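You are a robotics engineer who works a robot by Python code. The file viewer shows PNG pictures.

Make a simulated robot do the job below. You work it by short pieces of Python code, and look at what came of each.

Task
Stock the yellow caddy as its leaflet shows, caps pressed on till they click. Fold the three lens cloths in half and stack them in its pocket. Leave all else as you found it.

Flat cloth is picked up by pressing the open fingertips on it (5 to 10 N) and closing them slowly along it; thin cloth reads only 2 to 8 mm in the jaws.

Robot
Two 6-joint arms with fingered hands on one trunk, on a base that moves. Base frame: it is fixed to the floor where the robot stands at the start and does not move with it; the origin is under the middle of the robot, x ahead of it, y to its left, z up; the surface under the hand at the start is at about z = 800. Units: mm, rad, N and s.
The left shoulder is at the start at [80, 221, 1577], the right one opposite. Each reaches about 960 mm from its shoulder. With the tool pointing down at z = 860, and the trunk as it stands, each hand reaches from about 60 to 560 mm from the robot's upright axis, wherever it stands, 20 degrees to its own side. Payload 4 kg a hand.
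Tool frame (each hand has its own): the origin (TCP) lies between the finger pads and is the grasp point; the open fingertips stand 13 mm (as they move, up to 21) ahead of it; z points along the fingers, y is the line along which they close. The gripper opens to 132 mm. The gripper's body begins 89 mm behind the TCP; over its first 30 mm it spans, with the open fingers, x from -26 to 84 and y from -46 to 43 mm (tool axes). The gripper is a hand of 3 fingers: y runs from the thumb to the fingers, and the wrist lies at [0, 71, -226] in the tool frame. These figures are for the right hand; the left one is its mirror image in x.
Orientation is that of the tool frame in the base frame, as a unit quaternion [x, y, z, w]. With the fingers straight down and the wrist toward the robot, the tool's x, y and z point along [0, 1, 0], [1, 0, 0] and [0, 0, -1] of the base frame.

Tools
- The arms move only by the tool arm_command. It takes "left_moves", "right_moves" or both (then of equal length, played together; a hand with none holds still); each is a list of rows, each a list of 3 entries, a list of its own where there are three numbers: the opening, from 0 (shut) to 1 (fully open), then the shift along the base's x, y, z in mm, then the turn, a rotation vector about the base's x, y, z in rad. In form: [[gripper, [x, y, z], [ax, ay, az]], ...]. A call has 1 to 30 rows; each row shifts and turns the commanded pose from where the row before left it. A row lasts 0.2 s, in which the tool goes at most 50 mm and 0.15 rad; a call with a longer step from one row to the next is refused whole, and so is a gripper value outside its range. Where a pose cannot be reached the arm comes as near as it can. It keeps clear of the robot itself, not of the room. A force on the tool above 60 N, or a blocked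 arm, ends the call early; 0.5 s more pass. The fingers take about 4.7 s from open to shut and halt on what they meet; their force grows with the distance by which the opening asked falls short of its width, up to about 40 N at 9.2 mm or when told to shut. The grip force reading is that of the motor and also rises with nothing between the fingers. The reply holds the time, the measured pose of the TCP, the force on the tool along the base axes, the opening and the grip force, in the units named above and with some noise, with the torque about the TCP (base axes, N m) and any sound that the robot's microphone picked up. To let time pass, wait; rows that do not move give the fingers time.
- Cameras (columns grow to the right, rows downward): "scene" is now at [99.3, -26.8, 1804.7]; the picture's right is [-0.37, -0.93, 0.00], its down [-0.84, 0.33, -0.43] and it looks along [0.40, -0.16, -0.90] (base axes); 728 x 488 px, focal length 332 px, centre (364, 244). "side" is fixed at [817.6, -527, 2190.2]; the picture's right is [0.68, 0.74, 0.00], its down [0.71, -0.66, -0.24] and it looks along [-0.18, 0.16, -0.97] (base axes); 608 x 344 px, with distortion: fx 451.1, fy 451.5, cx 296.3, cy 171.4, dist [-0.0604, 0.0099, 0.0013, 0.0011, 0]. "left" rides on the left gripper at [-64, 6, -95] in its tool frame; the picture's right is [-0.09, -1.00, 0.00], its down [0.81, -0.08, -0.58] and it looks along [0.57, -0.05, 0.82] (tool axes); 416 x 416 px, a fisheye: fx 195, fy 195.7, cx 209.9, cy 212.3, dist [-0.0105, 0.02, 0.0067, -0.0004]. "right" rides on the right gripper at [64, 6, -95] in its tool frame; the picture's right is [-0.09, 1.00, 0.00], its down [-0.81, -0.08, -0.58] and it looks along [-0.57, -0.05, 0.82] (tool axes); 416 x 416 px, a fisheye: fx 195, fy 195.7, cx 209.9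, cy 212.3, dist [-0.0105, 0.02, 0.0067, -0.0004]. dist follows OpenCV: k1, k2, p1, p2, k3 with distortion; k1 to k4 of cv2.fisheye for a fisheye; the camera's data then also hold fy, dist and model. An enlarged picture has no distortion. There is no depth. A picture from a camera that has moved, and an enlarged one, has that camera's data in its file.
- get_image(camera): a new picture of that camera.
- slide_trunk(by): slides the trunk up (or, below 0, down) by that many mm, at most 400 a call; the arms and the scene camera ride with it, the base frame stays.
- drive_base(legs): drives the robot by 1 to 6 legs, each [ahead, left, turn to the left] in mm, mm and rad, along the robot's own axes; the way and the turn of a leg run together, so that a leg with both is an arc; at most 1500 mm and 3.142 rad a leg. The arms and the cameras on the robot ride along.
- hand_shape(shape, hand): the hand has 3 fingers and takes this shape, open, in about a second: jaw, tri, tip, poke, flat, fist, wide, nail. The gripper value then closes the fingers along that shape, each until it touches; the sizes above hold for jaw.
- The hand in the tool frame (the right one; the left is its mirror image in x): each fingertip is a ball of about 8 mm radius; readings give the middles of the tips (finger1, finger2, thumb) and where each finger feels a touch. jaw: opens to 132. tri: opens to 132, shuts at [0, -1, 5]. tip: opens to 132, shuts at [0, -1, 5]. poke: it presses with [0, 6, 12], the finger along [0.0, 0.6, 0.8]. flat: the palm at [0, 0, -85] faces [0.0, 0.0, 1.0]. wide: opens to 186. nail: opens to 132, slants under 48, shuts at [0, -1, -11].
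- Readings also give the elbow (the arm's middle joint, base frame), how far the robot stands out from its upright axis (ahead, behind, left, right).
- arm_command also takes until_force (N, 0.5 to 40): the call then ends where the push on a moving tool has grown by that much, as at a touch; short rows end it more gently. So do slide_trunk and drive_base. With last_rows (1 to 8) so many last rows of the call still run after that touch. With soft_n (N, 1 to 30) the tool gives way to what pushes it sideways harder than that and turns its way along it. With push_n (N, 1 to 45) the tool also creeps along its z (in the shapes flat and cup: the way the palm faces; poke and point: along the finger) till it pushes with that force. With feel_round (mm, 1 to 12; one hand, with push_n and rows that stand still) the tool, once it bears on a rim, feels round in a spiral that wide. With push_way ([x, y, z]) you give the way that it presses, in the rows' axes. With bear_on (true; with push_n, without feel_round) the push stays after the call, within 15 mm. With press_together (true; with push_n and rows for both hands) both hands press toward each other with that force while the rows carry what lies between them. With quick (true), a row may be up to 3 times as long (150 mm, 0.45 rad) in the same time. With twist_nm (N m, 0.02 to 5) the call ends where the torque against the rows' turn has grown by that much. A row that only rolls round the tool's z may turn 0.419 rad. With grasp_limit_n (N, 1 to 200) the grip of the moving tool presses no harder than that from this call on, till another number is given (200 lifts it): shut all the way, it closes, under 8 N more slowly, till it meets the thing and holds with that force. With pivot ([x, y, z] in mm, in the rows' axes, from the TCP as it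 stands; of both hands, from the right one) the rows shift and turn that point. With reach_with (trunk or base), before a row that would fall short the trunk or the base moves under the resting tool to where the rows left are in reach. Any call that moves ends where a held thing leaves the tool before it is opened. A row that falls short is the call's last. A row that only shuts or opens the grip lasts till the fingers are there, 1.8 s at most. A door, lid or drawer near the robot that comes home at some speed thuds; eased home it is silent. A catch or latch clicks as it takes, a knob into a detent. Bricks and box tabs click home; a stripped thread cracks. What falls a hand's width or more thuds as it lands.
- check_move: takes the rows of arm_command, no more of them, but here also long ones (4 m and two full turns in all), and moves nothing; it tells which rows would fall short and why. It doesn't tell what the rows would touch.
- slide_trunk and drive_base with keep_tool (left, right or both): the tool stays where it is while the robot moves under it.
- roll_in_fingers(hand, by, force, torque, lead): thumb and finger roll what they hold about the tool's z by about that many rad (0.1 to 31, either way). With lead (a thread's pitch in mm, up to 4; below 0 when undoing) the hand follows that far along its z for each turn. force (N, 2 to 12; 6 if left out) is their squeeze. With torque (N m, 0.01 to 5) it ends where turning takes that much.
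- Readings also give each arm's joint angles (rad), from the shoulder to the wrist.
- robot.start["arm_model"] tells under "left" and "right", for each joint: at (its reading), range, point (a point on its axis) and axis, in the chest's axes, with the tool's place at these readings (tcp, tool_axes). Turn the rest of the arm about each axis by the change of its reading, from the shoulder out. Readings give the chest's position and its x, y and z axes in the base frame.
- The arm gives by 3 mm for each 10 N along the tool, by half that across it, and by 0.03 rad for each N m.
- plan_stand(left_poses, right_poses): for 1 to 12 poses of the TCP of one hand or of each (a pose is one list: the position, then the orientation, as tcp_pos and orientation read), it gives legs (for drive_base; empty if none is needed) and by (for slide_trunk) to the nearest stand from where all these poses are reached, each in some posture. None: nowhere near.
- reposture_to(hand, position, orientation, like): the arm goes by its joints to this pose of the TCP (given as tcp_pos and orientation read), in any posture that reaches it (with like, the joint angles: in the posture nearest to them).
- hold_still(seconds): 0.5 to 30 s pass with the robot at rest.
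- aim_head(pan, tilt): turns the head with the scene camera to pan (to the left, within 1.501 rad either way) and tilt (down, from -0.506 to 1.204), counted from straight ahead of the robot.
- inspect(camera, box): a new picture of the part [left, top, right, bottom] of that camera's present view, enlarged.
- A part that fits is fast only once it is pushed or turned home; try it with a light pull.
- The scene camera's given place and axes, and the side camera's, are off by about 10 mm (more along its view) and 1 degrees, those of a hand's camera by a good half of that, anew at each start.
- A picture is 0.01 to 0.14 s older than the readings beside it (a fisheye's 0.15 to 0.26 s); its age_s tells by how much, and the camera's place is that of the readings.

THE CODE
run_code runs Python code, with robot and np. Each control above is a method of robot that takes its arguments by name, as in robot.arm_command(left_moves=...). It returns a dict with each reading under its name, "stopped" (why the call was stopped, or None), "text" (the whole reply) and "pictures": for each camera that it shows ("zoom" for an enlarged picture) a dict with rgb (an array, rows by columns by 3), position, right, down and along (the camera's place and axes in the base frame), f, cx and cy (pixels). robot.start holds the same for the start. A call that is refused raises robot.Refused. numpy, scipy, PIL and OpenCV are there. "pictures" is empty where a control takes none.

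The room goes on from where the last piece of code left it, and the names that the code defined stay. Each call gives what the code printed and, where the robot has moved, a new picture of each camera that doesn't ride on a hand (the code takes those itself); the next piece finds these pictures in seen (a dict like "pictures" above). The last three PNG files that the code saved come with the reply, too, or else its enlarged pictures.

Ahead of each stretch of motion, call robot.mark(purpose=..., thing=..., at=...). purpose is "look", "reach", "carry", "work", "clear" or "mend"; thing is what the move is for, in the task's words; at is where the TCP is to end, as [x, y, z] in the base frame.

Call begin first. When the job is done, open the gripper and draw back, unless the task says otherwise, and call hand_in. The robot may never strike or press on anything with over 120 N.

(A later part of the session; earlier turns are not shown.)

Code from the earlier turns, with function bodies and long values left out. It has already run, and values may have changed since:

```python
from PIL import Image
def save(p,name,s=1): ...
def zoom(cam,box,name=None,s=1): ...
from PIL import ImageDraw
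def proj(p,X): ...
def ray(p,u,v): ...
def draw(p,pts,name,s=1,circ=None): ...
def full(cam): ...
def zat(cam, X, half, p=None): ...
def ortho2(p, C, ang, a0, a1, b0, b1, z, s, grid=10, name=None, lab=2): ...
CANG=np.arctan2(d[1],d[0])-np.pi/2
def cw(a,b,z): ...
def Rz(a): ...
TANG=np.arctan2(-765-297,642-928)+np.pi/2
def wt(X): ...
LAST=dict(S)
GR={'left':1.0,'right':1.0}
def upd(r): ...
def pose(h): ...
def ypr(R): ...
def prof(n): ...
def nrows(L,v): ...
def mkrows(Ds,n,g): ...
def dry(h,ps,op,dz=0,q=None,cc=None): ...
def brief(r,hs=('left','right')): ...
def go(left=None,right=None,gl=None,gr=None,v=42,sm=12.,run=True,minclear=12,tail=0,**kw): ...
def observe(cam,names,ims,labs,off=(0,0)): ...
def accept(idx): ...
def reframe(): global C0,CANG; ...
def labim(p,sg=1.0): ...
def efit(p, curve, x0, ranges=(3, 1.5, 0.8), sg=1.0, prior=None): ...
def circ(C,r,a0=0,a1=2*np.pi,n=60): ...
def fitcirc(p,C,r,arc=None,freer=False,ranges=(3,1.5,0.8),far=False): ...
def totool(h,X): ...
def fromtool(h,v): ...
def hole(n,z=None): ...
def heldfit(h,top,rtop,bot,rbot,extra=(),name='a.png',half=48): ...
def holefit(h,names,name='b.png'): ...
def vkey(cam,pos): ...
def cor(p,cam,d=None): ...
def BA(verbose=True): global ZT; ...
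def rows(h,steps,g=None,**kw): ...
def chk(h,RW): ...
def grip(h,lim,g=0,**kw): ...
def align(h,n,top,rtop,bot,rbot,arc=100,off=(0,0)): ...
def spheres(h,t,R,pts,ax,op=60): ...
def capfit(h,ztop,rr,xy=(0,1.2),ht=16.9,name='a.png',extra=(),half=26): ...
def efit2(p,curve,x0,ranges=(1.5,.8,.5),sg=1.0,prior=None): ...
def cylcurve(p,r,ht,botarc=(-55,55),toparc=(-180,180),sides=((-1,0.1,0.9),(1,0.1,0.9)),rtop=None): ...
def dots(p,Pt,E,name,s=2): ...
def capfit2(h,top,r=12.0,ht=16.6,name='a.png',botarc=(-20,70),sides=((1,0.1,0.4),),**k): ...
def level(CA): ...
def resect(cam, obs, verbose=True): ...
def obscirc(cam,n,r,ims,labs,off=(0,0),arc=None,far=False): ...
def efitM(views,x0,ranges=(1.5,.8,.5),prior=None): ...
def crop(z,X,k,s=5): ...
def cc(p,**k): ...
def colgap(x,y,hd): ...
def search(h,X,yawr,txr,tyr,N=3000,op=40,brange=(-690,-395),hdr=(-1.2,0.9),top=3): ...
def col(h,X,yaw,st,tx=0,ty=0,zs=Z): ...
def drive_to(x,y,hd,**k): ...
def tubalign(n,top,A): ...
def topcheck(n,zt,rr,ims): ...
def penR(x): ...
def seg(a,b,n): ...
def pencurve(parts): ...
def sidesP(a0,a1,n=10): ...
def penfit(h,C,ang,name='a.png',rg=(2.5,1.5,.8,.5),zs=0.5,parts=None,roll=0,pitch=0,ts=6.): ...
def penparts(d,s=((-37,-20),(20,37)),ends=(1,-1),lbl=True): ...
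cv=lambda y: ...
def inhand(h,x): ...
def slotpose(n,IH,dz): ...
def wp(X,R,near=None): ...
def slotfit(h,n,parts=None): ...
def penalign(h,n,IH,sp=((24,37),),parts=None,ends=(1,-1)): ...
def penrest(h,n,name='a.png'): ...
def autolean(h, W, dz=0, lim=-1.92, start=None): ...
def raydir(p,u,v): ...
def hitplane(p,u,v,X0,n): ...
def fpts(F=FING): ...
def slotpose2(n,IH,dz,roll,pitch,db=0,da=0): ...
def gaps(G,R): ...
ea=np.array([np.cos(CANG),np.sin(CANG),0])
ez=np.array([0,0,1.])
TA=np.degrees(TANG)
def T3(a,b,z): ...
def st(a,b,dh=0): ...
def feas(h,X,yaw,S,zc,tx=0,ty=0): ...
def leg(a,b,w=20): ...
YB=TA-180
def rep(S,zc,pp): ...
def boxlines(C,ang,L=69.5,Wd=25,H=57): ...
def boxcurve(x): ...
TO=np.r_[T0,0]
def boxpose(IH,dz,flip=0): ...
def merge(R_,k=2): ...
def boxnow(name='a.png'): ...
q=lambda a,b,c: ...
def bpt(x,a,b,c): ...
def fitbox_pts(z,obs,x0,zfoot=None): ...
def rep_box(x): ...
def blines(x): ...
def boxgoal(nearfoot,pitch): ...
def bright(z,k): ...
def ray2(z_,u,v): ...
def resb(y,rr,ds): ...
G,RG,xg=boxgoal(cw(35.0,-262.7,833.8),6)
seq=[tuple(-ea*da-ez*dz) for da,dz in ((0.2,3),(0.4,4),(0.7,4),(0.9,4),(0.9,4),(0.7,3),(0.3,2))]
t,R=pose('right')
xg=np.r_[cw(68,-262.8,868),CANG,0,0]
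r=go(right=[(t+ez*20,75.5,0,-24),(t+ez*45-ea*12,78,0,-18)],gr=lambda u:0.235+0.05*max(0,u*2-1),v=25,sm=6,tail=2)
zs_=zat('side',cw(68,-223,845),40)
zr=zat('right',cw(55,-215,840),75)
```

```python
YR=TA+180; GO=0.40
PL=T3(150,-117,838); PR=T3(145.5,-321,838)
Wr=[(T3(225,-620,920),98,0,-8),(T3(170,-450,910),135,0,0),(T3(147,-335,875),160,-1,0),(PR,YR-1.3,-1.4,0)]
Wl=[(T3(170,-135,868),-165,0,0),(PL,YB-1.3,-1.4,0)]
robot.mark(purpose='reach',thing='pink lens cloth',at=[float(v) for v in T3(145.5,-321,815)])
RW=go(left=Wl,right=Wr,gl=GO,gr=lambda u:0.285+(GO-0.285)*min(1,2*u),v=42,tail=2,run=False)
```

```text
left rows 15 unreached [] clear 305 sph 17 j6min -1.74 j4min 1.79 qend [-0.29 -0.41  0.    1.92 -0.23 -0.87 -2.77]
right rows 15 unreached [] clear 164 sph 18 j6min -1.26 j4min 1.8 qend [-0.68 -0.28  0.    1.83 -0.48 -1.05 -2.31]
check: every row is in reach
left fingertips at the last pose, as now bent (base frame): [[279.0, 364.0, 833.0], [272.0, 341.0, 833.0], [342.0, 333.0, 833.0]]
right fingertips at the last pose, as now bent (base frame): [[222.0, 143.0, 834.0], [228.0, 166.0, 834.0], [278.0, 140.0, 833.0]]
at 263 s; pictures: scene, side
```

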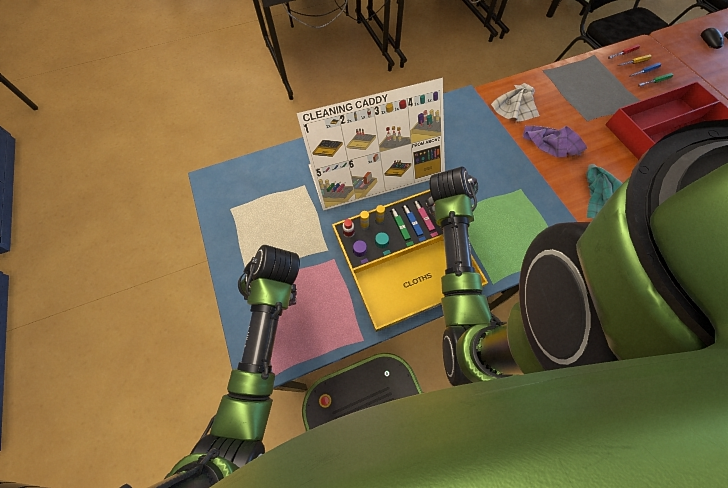

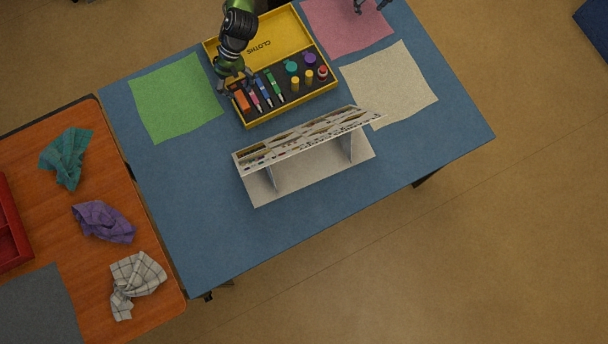

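```python
r=go(left=Wl,right=Wr,gl=GO,gr=lambda u:0.285+(GO-0.285)*min(1,2*u),v=42,tail=2)
def handortho(a0,a1,b0,b1,z=801.5,s=2,name='a.png',grid=50,marks=True):
    out=[]
    for h in ('left','right'):
        p=full(h); im=Image.fromarray(ortho2(p,TO,TANG,a0,a1,b0,b1,z,s,grid=grid,lab=1)); D=ImageDraw.Draw(im)
        if marks:
            for k in ('left','right'):
                for q in LAST[k+'_fingertips']:
                    a,b=wt(fromtool(k,np.array(q))); u,v=(b1-b)*s,(a1-a)*s; D.ellipse([u-8*s,v-8*s,u+8*s,v+8*s],outline=(0,255,255))
        out.append(np.asarray(im))
    save(np.hstack(out),name)
handortho(-10,310,-380,-60)
save(np.hstack([full('left')['rgb'],full('right')['rgb']]),'b.png',1.5)
print(LAST['left_fingertips'],LAST['right_fingertips'])
```

```text
left rows 15 unreached [] clear 305 sph 17 j6min -1.74 j4min 1.79 qend [-0.29 -0.41  0.    1.92 -0.23 -0.87 -2.77]
right rows 15 unreached [] clear 164 sph 18 j6min -1.26 j4min 1.8 qend [-0.68 -0.28  0.    1.83 -0.48 -1.05 -2.31]
check: every row is in reach
left fingertips at the last pose, as now bent (base frame): [[279.0, 364.0, 833.0], [272.0, 341.0, 833.0], [342.0, 333.0, 833.0]]
right fingertips at the last pose, as now bent (base frame): [[222.0, 143.0, 834.0], [228.0, 166.0, 834.0], [278.0, 140.0, 833.0]]
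left [308.2 343.2 838. ] ypr [ 1.637e+02 -1.100e+00  1.000e-01] F [0.3, 0.0, 0.2] T [-0.01, 0.04, -0.01] w 50.5 gf 0.0 q [-0.3, -0.42, 0.0, 1.93, -0.23, -0.86, -2.76]
right [250.8 148.1 838. ] ypr [163.7  -1.7   0. ] F [0.5, -0.3, 0.9] T [0.06, 0.09, 0.01] w 52.4 gf 0.0 q [-0.69, -0.29, 0.0, 1.83, -0.48, -1.06, -2.3]
t 267.1 chest [-77.2, 289.1, 1482.7] base [-79.7, 288.6, -0.269] ['left_mean force: [0.32, -0.19, 0.3]', 'right_mean force: [0.26, -0.2, 0.66]', "left joints allow a turn about the tool's z of: [0.0, -1.745]", "right joints allow a turn about the tool's z of: [1.571, -0.349]"]
[[-12.3, 34.6, 5.9], [12.6, 33.9, 6.6], [0.0, -34.3, 4.6]] [[11.8, 34.3, 5.5], [-13.0, 34.2, 4.6], [0.6, -35.6, 3.8]]
at 267 s; pictures: scene, side, a.png, b.png
```

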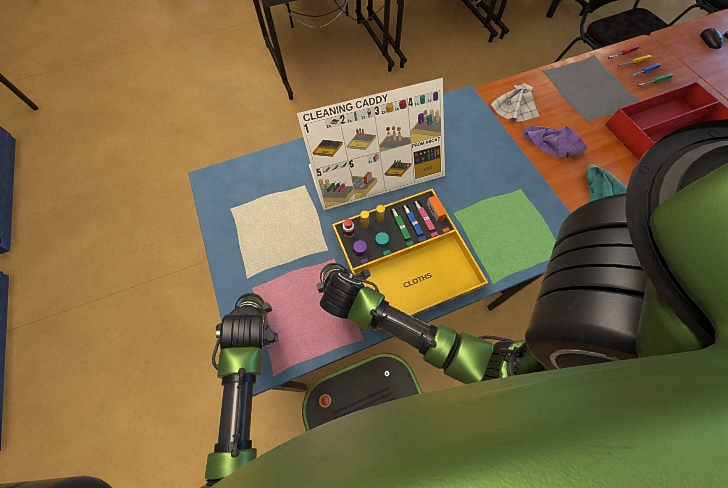

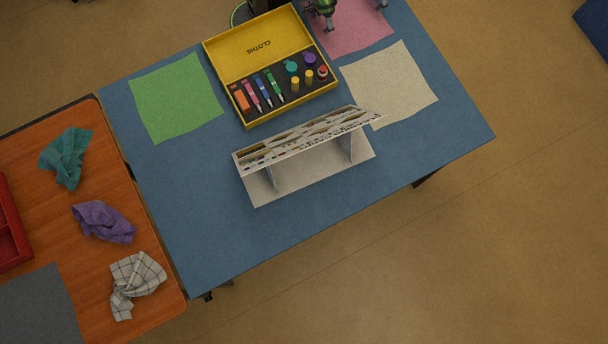

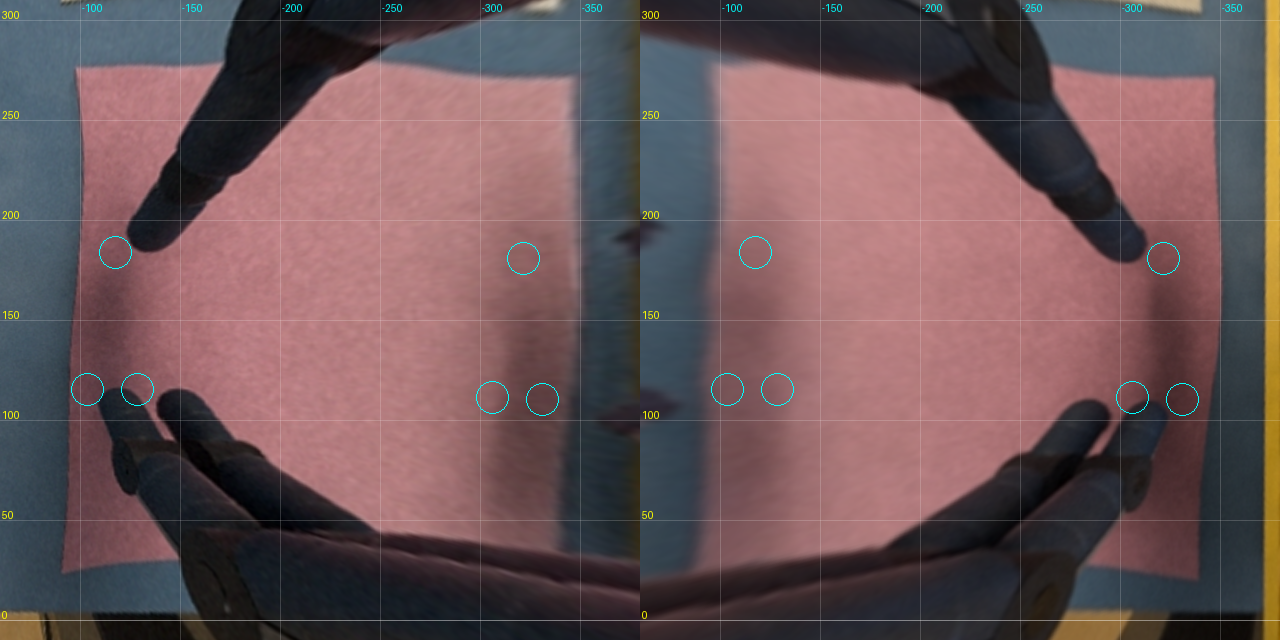

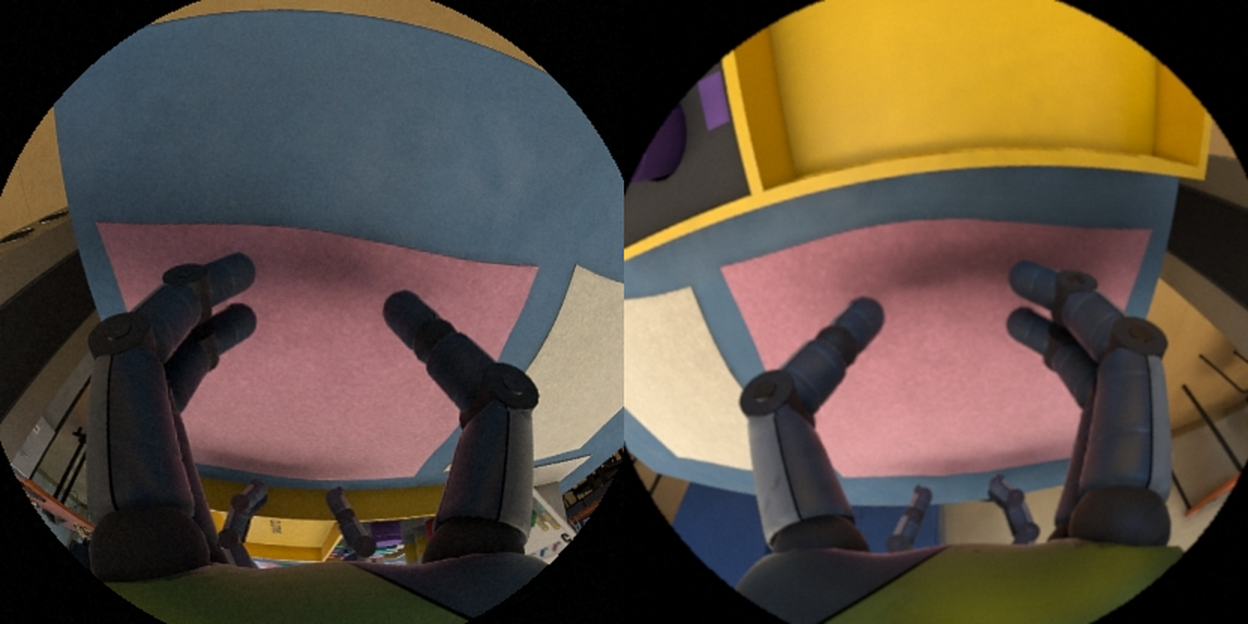

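```python
def both(stepsL,stepsR=None,g=None,**kw):
    stepsR=stepsL if stepsR is None else stepsR; n=len(stepsL); RWs={}
    for h,S_ in(('left',stepsL),('right',stepsR)):
        gs=[GR[h]]*n if g is None else (list(g) if np.ndim(g) else [g]*n); GR[h]=gs[-1]
        RWs[h+'_moves']=[[float(gi),[float(a) for a in s[:3]],[float(a) for a in (list(s[3:]) or [0,0,0])]] for gi,s in zip(gs,S_)]
    r=upd(robot.arm_command(**RWs,**kw)); brief(r); return r
def pinch(XL,XR,F=7,n=14):
    dl=XL-pose('left')[0]; dr=XR-pose('right')[0]
    r=both([dl*0.6,dl*0.4],[dr*0.6,dr*0.4]); g0=GR['left']
    gs=[g0]*5+list(np.linspace(g0,0,n+1)[1:])+[0]*3
    r=both([(0,0,0)]*len(gs),g=gs,push_n=F,grasp_limit_n=200); print(r['left_fingertips'],r['right_fingertips']); return r
robot.mark(purpose='reach',thing='pink lens cloth',at=[float(v) for v in T3(146.5,-321,815)])
r=pinch(T3(151,-123,818),T3(146.5,-321,818))
handortho(-10,310,-380,-60,marks=False)
save(np.hstack([full('left')['rgb'],full('right')['rgb']]),'b.png',1.5)
save(zat('scene',T3(148,-220,810),170),'c.png',1.5)
```

```text
left [308.  336.3 818. ] ypr [ 1.637e+02 -1.100e+00  1.000e-01] F [0.5, 0.1, 0.4] T [-0.03, 0.09, 0.0] w 50.5 gf 0.1 q [-0.33, -0.4, 0.0, 1.85, -0.26, -0.82, -2.71]
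right [252.1 146.6 818.4] ypr [163.7  -1.7   0. ] F [-0.3, -0.5, 1.0] T [0.07, -0.03, 0.02] w 52.4 gf 0.0 q [-0.68, -0.28, 0.0, 1.77, -0.49, -1.0, -2.28]
t 268.0 chest [-77.0, 289.1, 1482.7] base [-79.7, 288.6, -0.269] ["left joints allow a turn about the tool's z of: [0.175, -1.92]", "right joints allow a turn about the tool's z of: [1.571, -0.349]"]
left [306.1 336.8 812.4] ypr [163.7  -1.1  -0. ] F [-2.3, 1.0, 6.8] T [0.12, 0.13, 0.04] w 11.8 gf 40.1 q [-0.33, -0.4, 0.0, 1.83, -0.27, -0.8, -2.7]
right [250.8 147.1 812.2] ypr [163.7  -1.5  -0.3] F [-2.2, 0.1, 7.2] T [0.24, 0.14, 0.03] w 12.4 gf 39.5 q [-0.68, -0.27, 0.0, 1.74, -0.5, -0.98, -2.27]
t 277.2 chest [-79.3, 289.6, 1482.8] base [-79.7, 288.6, -0.269] ['left_mean force: [-0.92, 0.57, 6.37]', 'right_mean force: [-1.17, -0.04, 6.27]', "left joints allow a turn about the tool's z of: [0.175, -1.92]", "right joints allow a turn about the tool's z of: [1.745, -0.349]"]
[[-11.8, 8.5, 1.3], [11.4, 9.3, 2.9], [0.2, -7.8, 1.0]] [[12.3, 7.3, 1.5], [-12.2, 10.1, 3.0], [-0.1, -7.1, -0.3]]
at 277 s; pictures: scene, side, a.png, b.png, c.png
```

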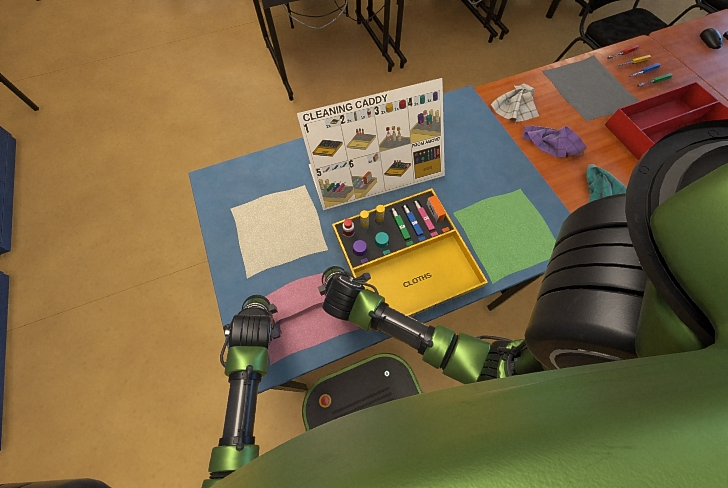

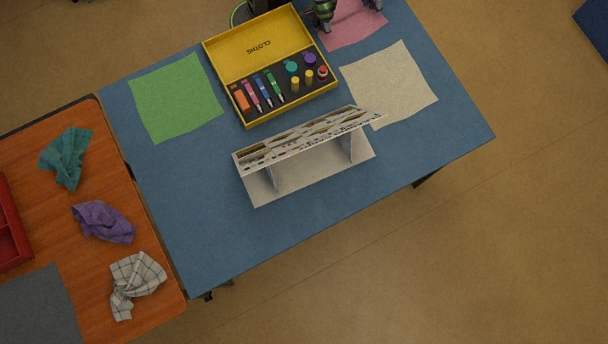

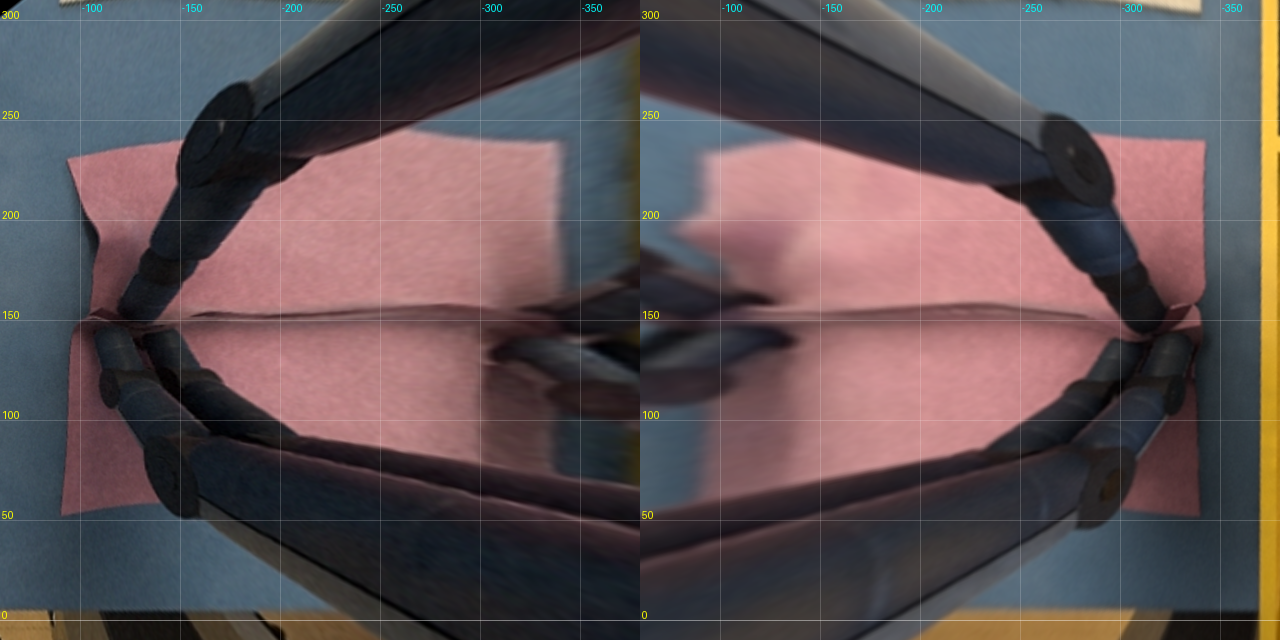

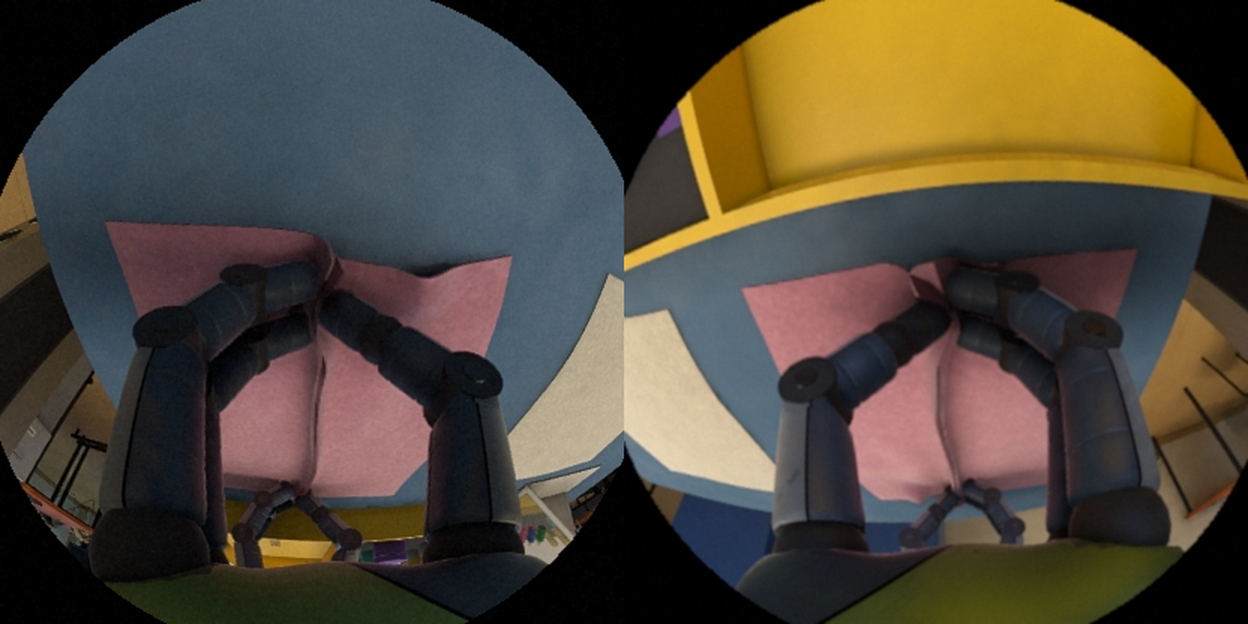

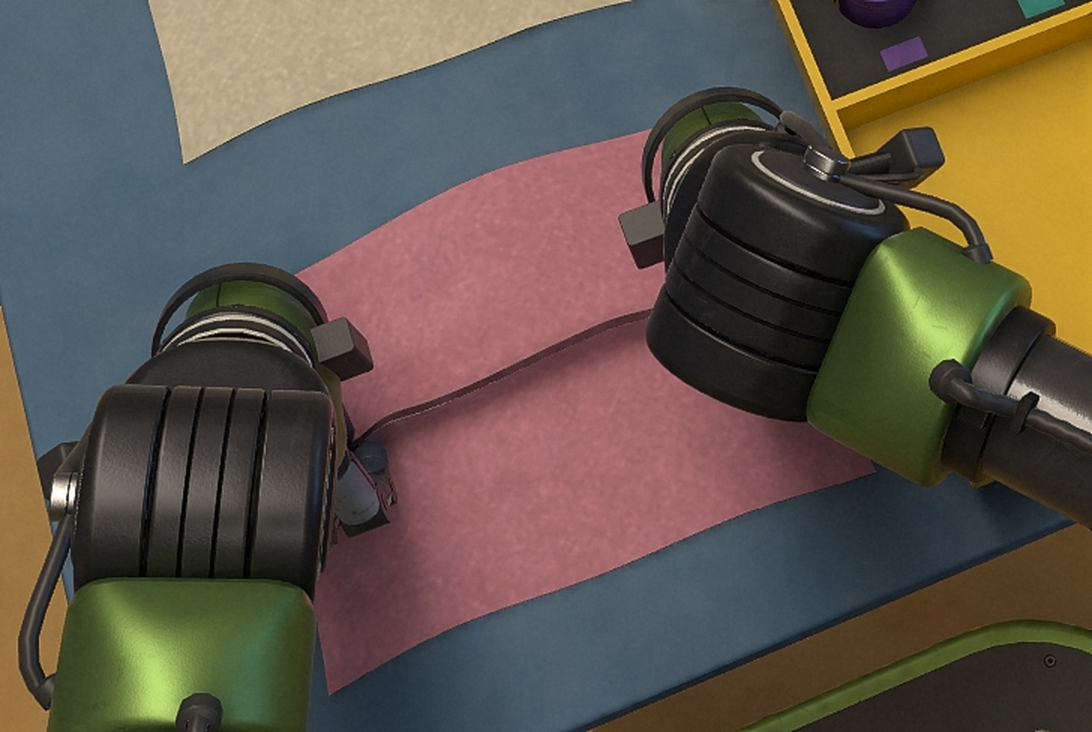

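```python
z0=[bright(zat(h,pose(h)[0],35),2.2)['rgb'] for h in('left','right')]; save(np.hstack(z0),'a.png',1.5)
robot.mark(purpose='work',thing='pink lens cloth',at=[float(v) for v in pose('right')[0]+ez*155])
tl,Rl=pose('left'); tr,Rr=pose('right')
r=go(left=[wp(tl+ez*150,Rl,near=YB)],right=[wp(tr+ez*150,Rr,near=YR)],v=16,tail=2)
save(np.hstack([full('left')['rgb'],full('right')['rgb']]),'b.png',1.5)
save(zat('scene',T3(148,-220,880),170),'c.png',1.5)
```

```text
left rows 13 unreached [] clear 334 sph 16 j6min -1.23 j4min 1.84 qend [-0.32 -0.39  0.    2.27 -0.2  -1.23 -2.83]
right rows 13 unreached [] clear 239 sph 16 j6min -1.37 j4min 1.75 qend [-0.67 -0.26  0.    2.17 -0.41 -1.37 -2.49]
check: every row is in reach
left fingertips at the last pose, as now bent (base frame): [[302.0, 351.0, 958.0], [295.0, 328.0, 957.0], [315.0, 334.0, 959.0]]
right fingertips at the last pose, as now bent (base frame): [[241.0, 137.0, 957.0], [246.0, 161.0, 956.0], [259.0, 144.0, 959.0]]
left [307.4 336.4 959.8] ypr [ 1.637e+02 -1.100e+00  1.000e-01] F [0.3, -0.8, 0.0] T [0.03, 0.08, 0.0] w 11.8 gf 40.0 q [-0.33, -0.41, 0.0, 2.28, -0.21, -1.22, -2.82]
right [252.4 146.7 959. ] ypr [ 1.637e+02 -1.500e+00 -1.000e-01] F [-0.3, 0.0, -0.1] T [0.08, -0.08, -0.01] w 12.4 gf 40.1 q [-0.68, -0.27, 0.0, 2.17, -0.42, -1.37, -2.47]
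t 280.2 chest [-77.1, 289.1, 1482.7] base [-79.7, 288.6, -0.269] ['left_mean force: [0.13, -0.55, -0.09]', 'right_mean force: [-0.11, 0.0, 0.19]', "left joints allow a turn about the tool's z of: [0.0, -1.222]", "right joints allow a turn about the tool's z of: [1.047, -0.349]"]
at 281 s; pictures: scene, side, a.png, b.png, c.png
```

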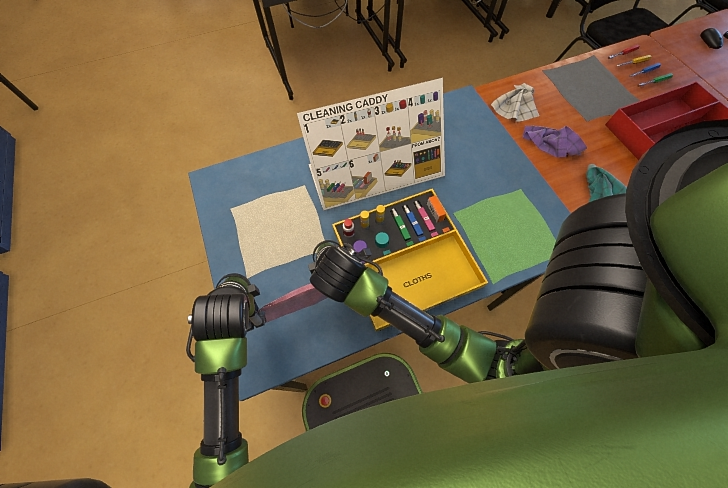

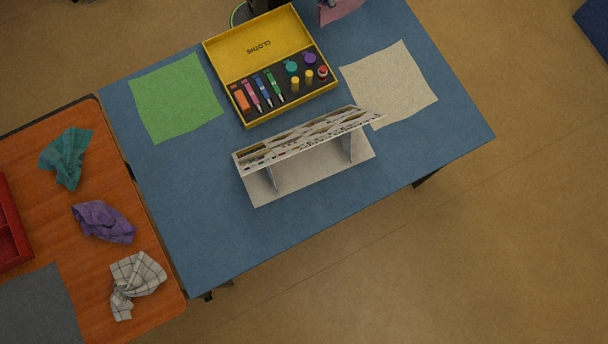

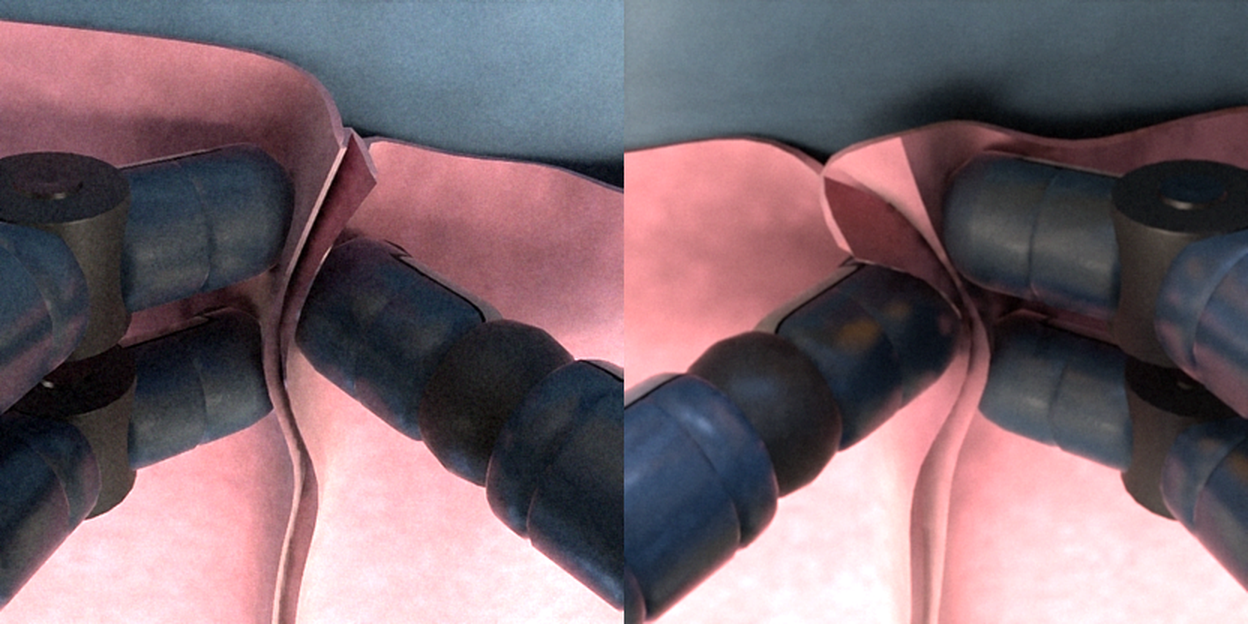

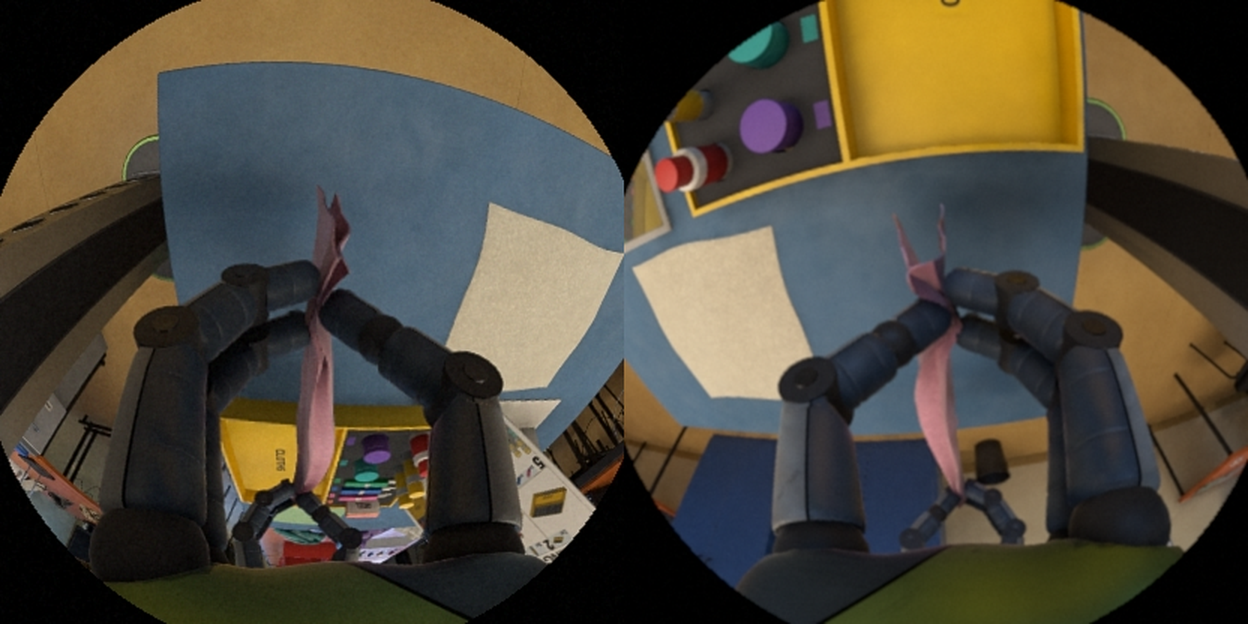

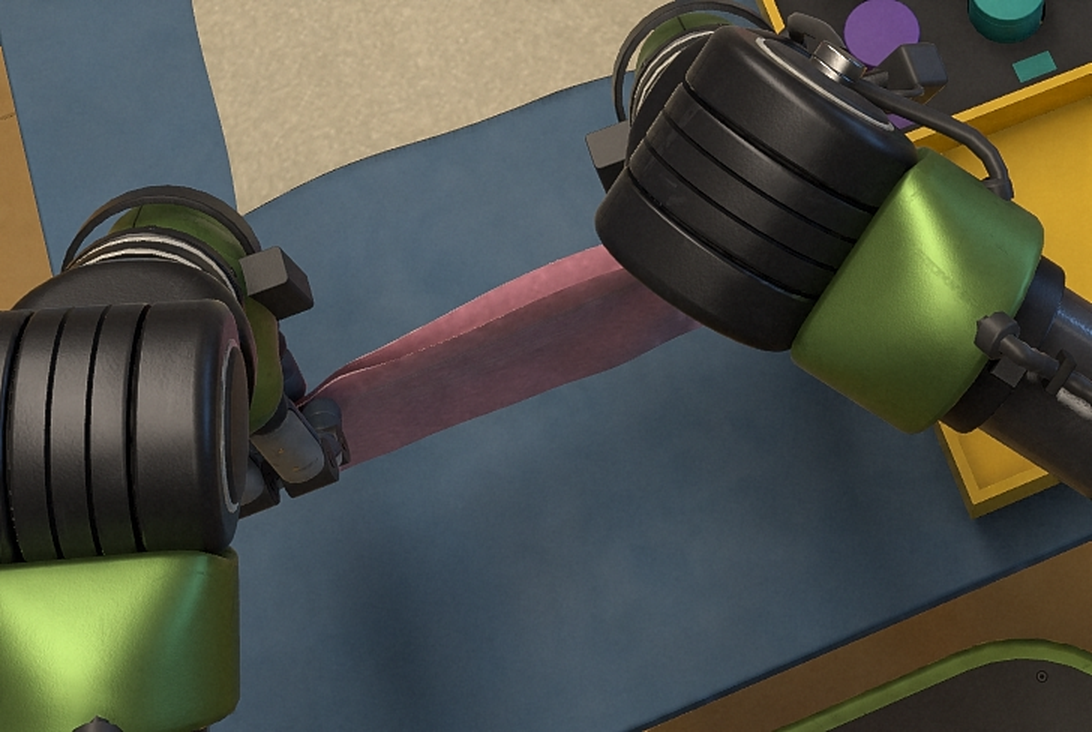

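```python
zs_=cor(zoom('side',[300,0,402,58]),'side'); save(bright(zs_,1.8),'a.png',2)
zr=zat('right',T3(146,-345,880),60); zl=zat('left',T3(150,-95,880),60)
save(np.hstack([bright(zl,1.6)['rgb'],bright(zr,1.6)['rgb']]),'b.png',1.5)
print(wt(pose('left')[0]),wt(pose('right')[0]))
```

```text
[ 150.7409714  -123.65548731] [ 146.96240926 -321.13159338]
at 282 s; pictures: a.png, b.png
```

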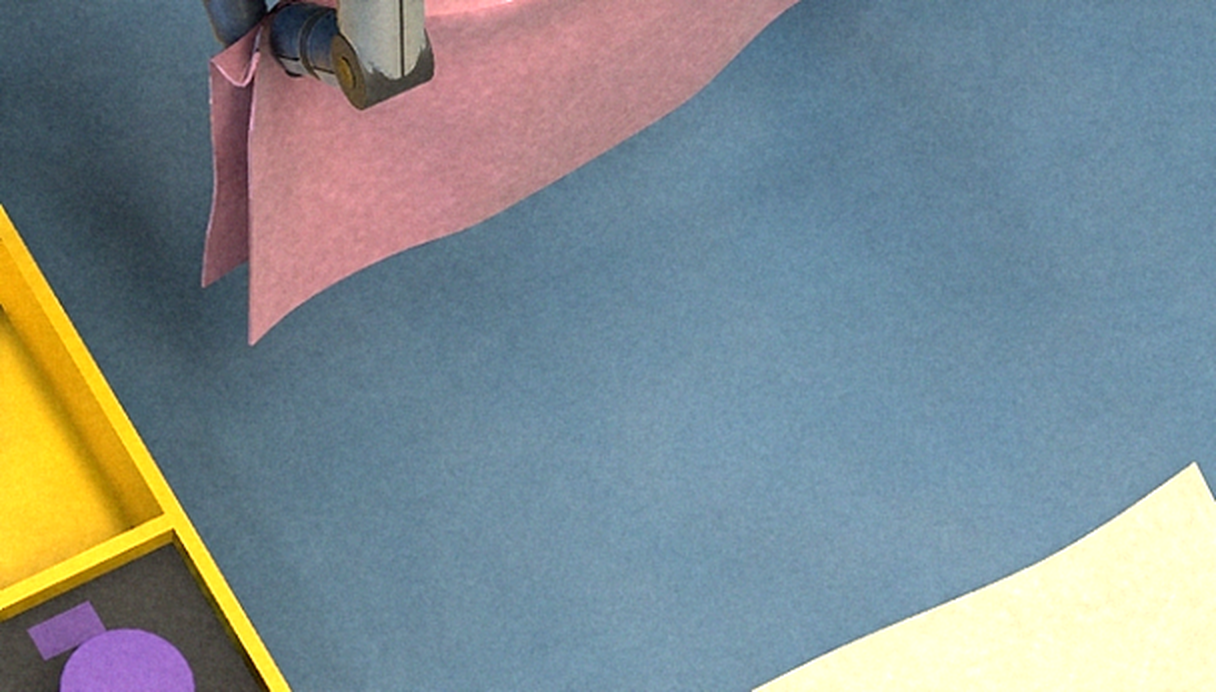

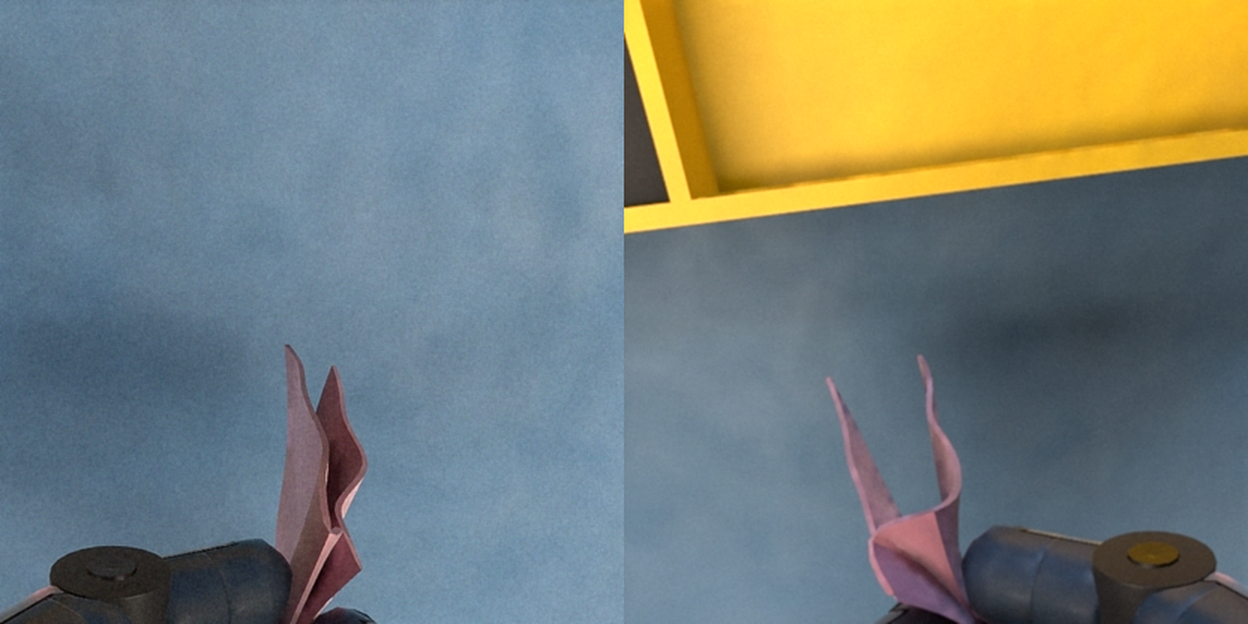

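```python
def tri(obs):
    A=np.zeros((3,3)); b=np.zeros(3)
    for p_,u,v in obs:
        d=ray(p_,u,v); d=d/np.linalg.norm(d); M=np.eye(3)-np.outer(d,d); A+=M; b+=M@p_['position']
    X=np.linalg.solve(A,b); return np.r_[wt(X),X[2]].round(1),[np.linalg.norm(proj(p_,X)-[u,v]).round(1) for p_,u,v in obs]
for nm,s_,r_ in [('far corner',(251,345),(829,376)),('near corner',(203,287),(921,354)),('pleat near top',(211,62),(937,512)),('pleat far top',(262,22),(880,582)),('valley',(245,85),(875,540))]:
    print(nm,tri([(zs_,s_[0]/2,s_[1]/2),(zr,(r_[0]-624)/1.5,r_[1]/1.5)]))
```

```text
far corner (array([ 174.4, -341.3,  858. ]), [np.float64(0.2), np.float64(0.3)])
near corner (array([ 150.3, -343.3,  855.2]), [np.float64(0.4), np.float64(0.7)])
pleat near top (array([ 148.6, -347. ,  961.7]), [np.float64(1.2), np.float64(3.1)])
pleat far top (array([ 155.5, -340.6,  977.6]), [np.float64(8.3), np.float64(22.6)])
valley (array([ 157.9, -342.2,  959.6]), [np.float64(0.1), np.float64(0.2)])
at 282 s; pictures: none, as the robot has not moved
```

```python
zr=zat('right',T3(148,-240,960),60); zl=zat('left',T3(150,-205,960),60)
save(np.hstack([bright(zl,1.6)['rgb'],bright(zr,1.6)['rgb']]),'b.png',1.5)
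save(bright(zat('scene',T3(148,-200,950),90),1.6),'c.png',1.5)
```

```text
at 282 s; pictures: b.png, c.png
```

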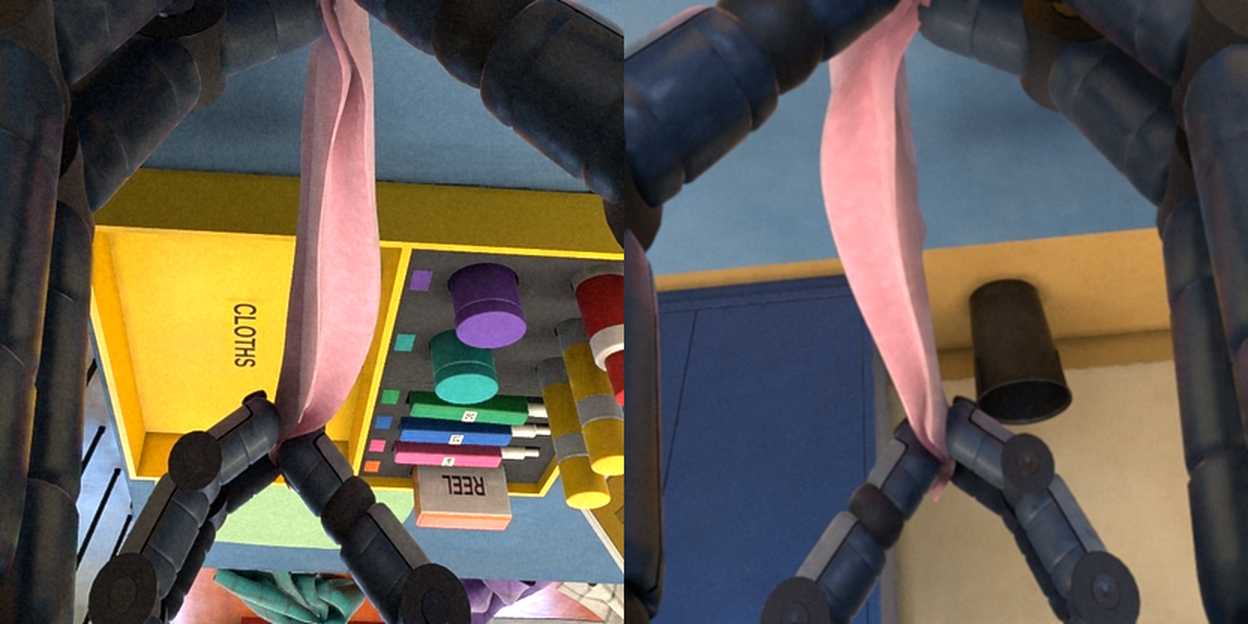

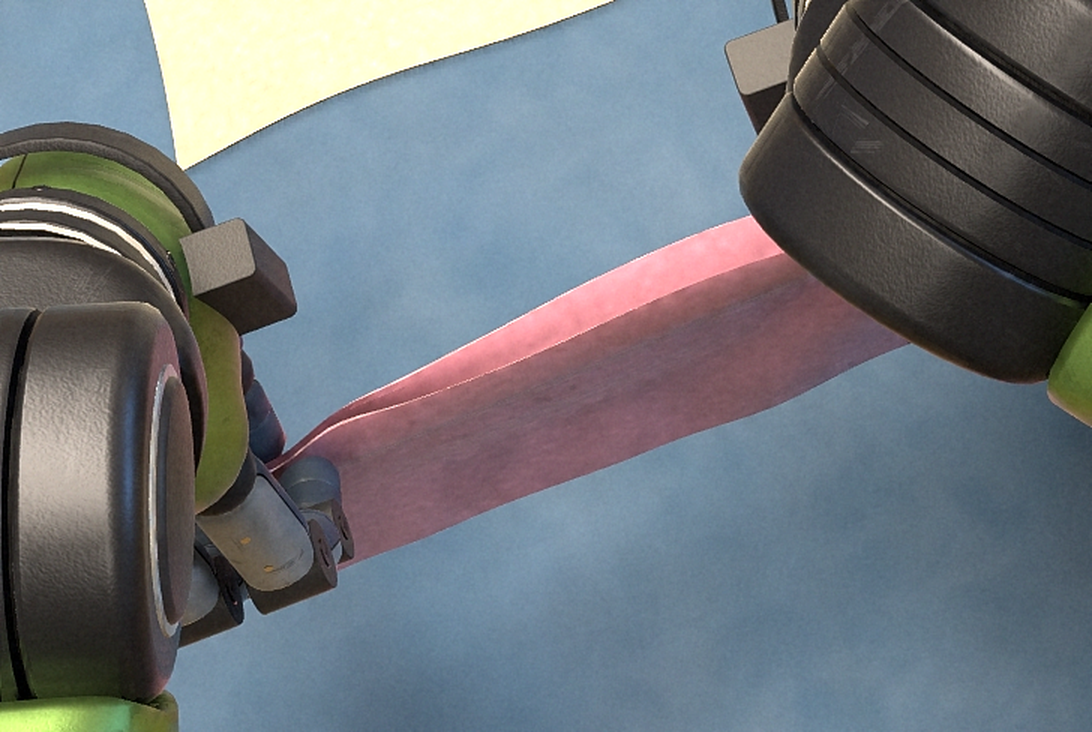

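```python
PKB=wt(cw(-102,-122,808)); print(PKB, wt(cw(-17,41,808)),wt(cw(-187,-285,808)))
def mid(): return (wt(pose('left')[0])+wt(pose('right')[0]))/2
b0=wt(LAST['robot x, y, heading']); SQ=st(-222,b0[1]+PKB[1]-mid()[1])
rep(SQ,1482,{'L':('left',84,-446,830),'R':('right',84,-644,830),'Lu':('left',60,-446,880),'Ru':('right',60,-644,880)})
robot.mark(purpose='carry',thing='pink lens cloth',at=[float(v) for v in T3(86,-644,830)])
r=drive_to(SQ[0],SQ[1],LAST['robot x, y, heading'][2])
r=upd(robot.hold_still(seconds=0.5))
print(wt(pose('left')[0]),wt(pose('right')[0]),wt(LAST['robot x, y, heading']))
def look3(X,half=170):
    save(np.hstack([full('left')['rgb'],full('right')['rgb']]),'a.png',1.5)
    save(bright(zat('side',X,half*0.65),1.7),'b.png',2); save(zat('scene',X,half),'c.png',1.5)
look3(T3(120,-545,860))
```

```text
[ 115.33828744 -544.86416445] [ 200.97456609 -382.19754901] [  29.70200879 -707.5307799 ]
1482 L:j2 -0.5 j4 1.97 j6 -0.8 j7 -2.52 c282 | R:j2 -0.4 j4 1.88 j6 -1.1 j7 -2.13 c267 | Lu:j2 -0.6 j4 2.16 j6 -0.9 j7 -2.49 c318 | Ru:j2 -0.5 j4 2.06 j6 -1.2 j7 -2.13 c304
leg [  -9.5 -322.5] 0.0
left [214.4  31.6 959.3] ypr [163.7  -1.2   0.3] F [0.0, -0.4, 0.2] T [-0.03, 0.03, 0.01] w 11.8 gf 40.0 q [-0.33, -0.41, 0.0, 2.28, -0.21, -1.22, -2.82]
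right [ 159.  -158.1  959.5] ypr [163.7  -1.5   0. ] F [-0.1, 0.5, 0.2] T [0.04, -0.05, 0.0] w 12.4 gf 40.1 q [-0.68, -0.27, 0.0, 2.18, -0.42, -1.37, -2.47]
t 284.2 chest [-169.5, -14.6, 1482.7] base [-175.2, -19.1, -0.269] []
[ 139.88462901 -444.82745033] [ 135.52670795 -642.45957961] [-221.72862324 -590.67842151]
at 285 s; pictures: scene, side, a.png, b.png, c.png
```

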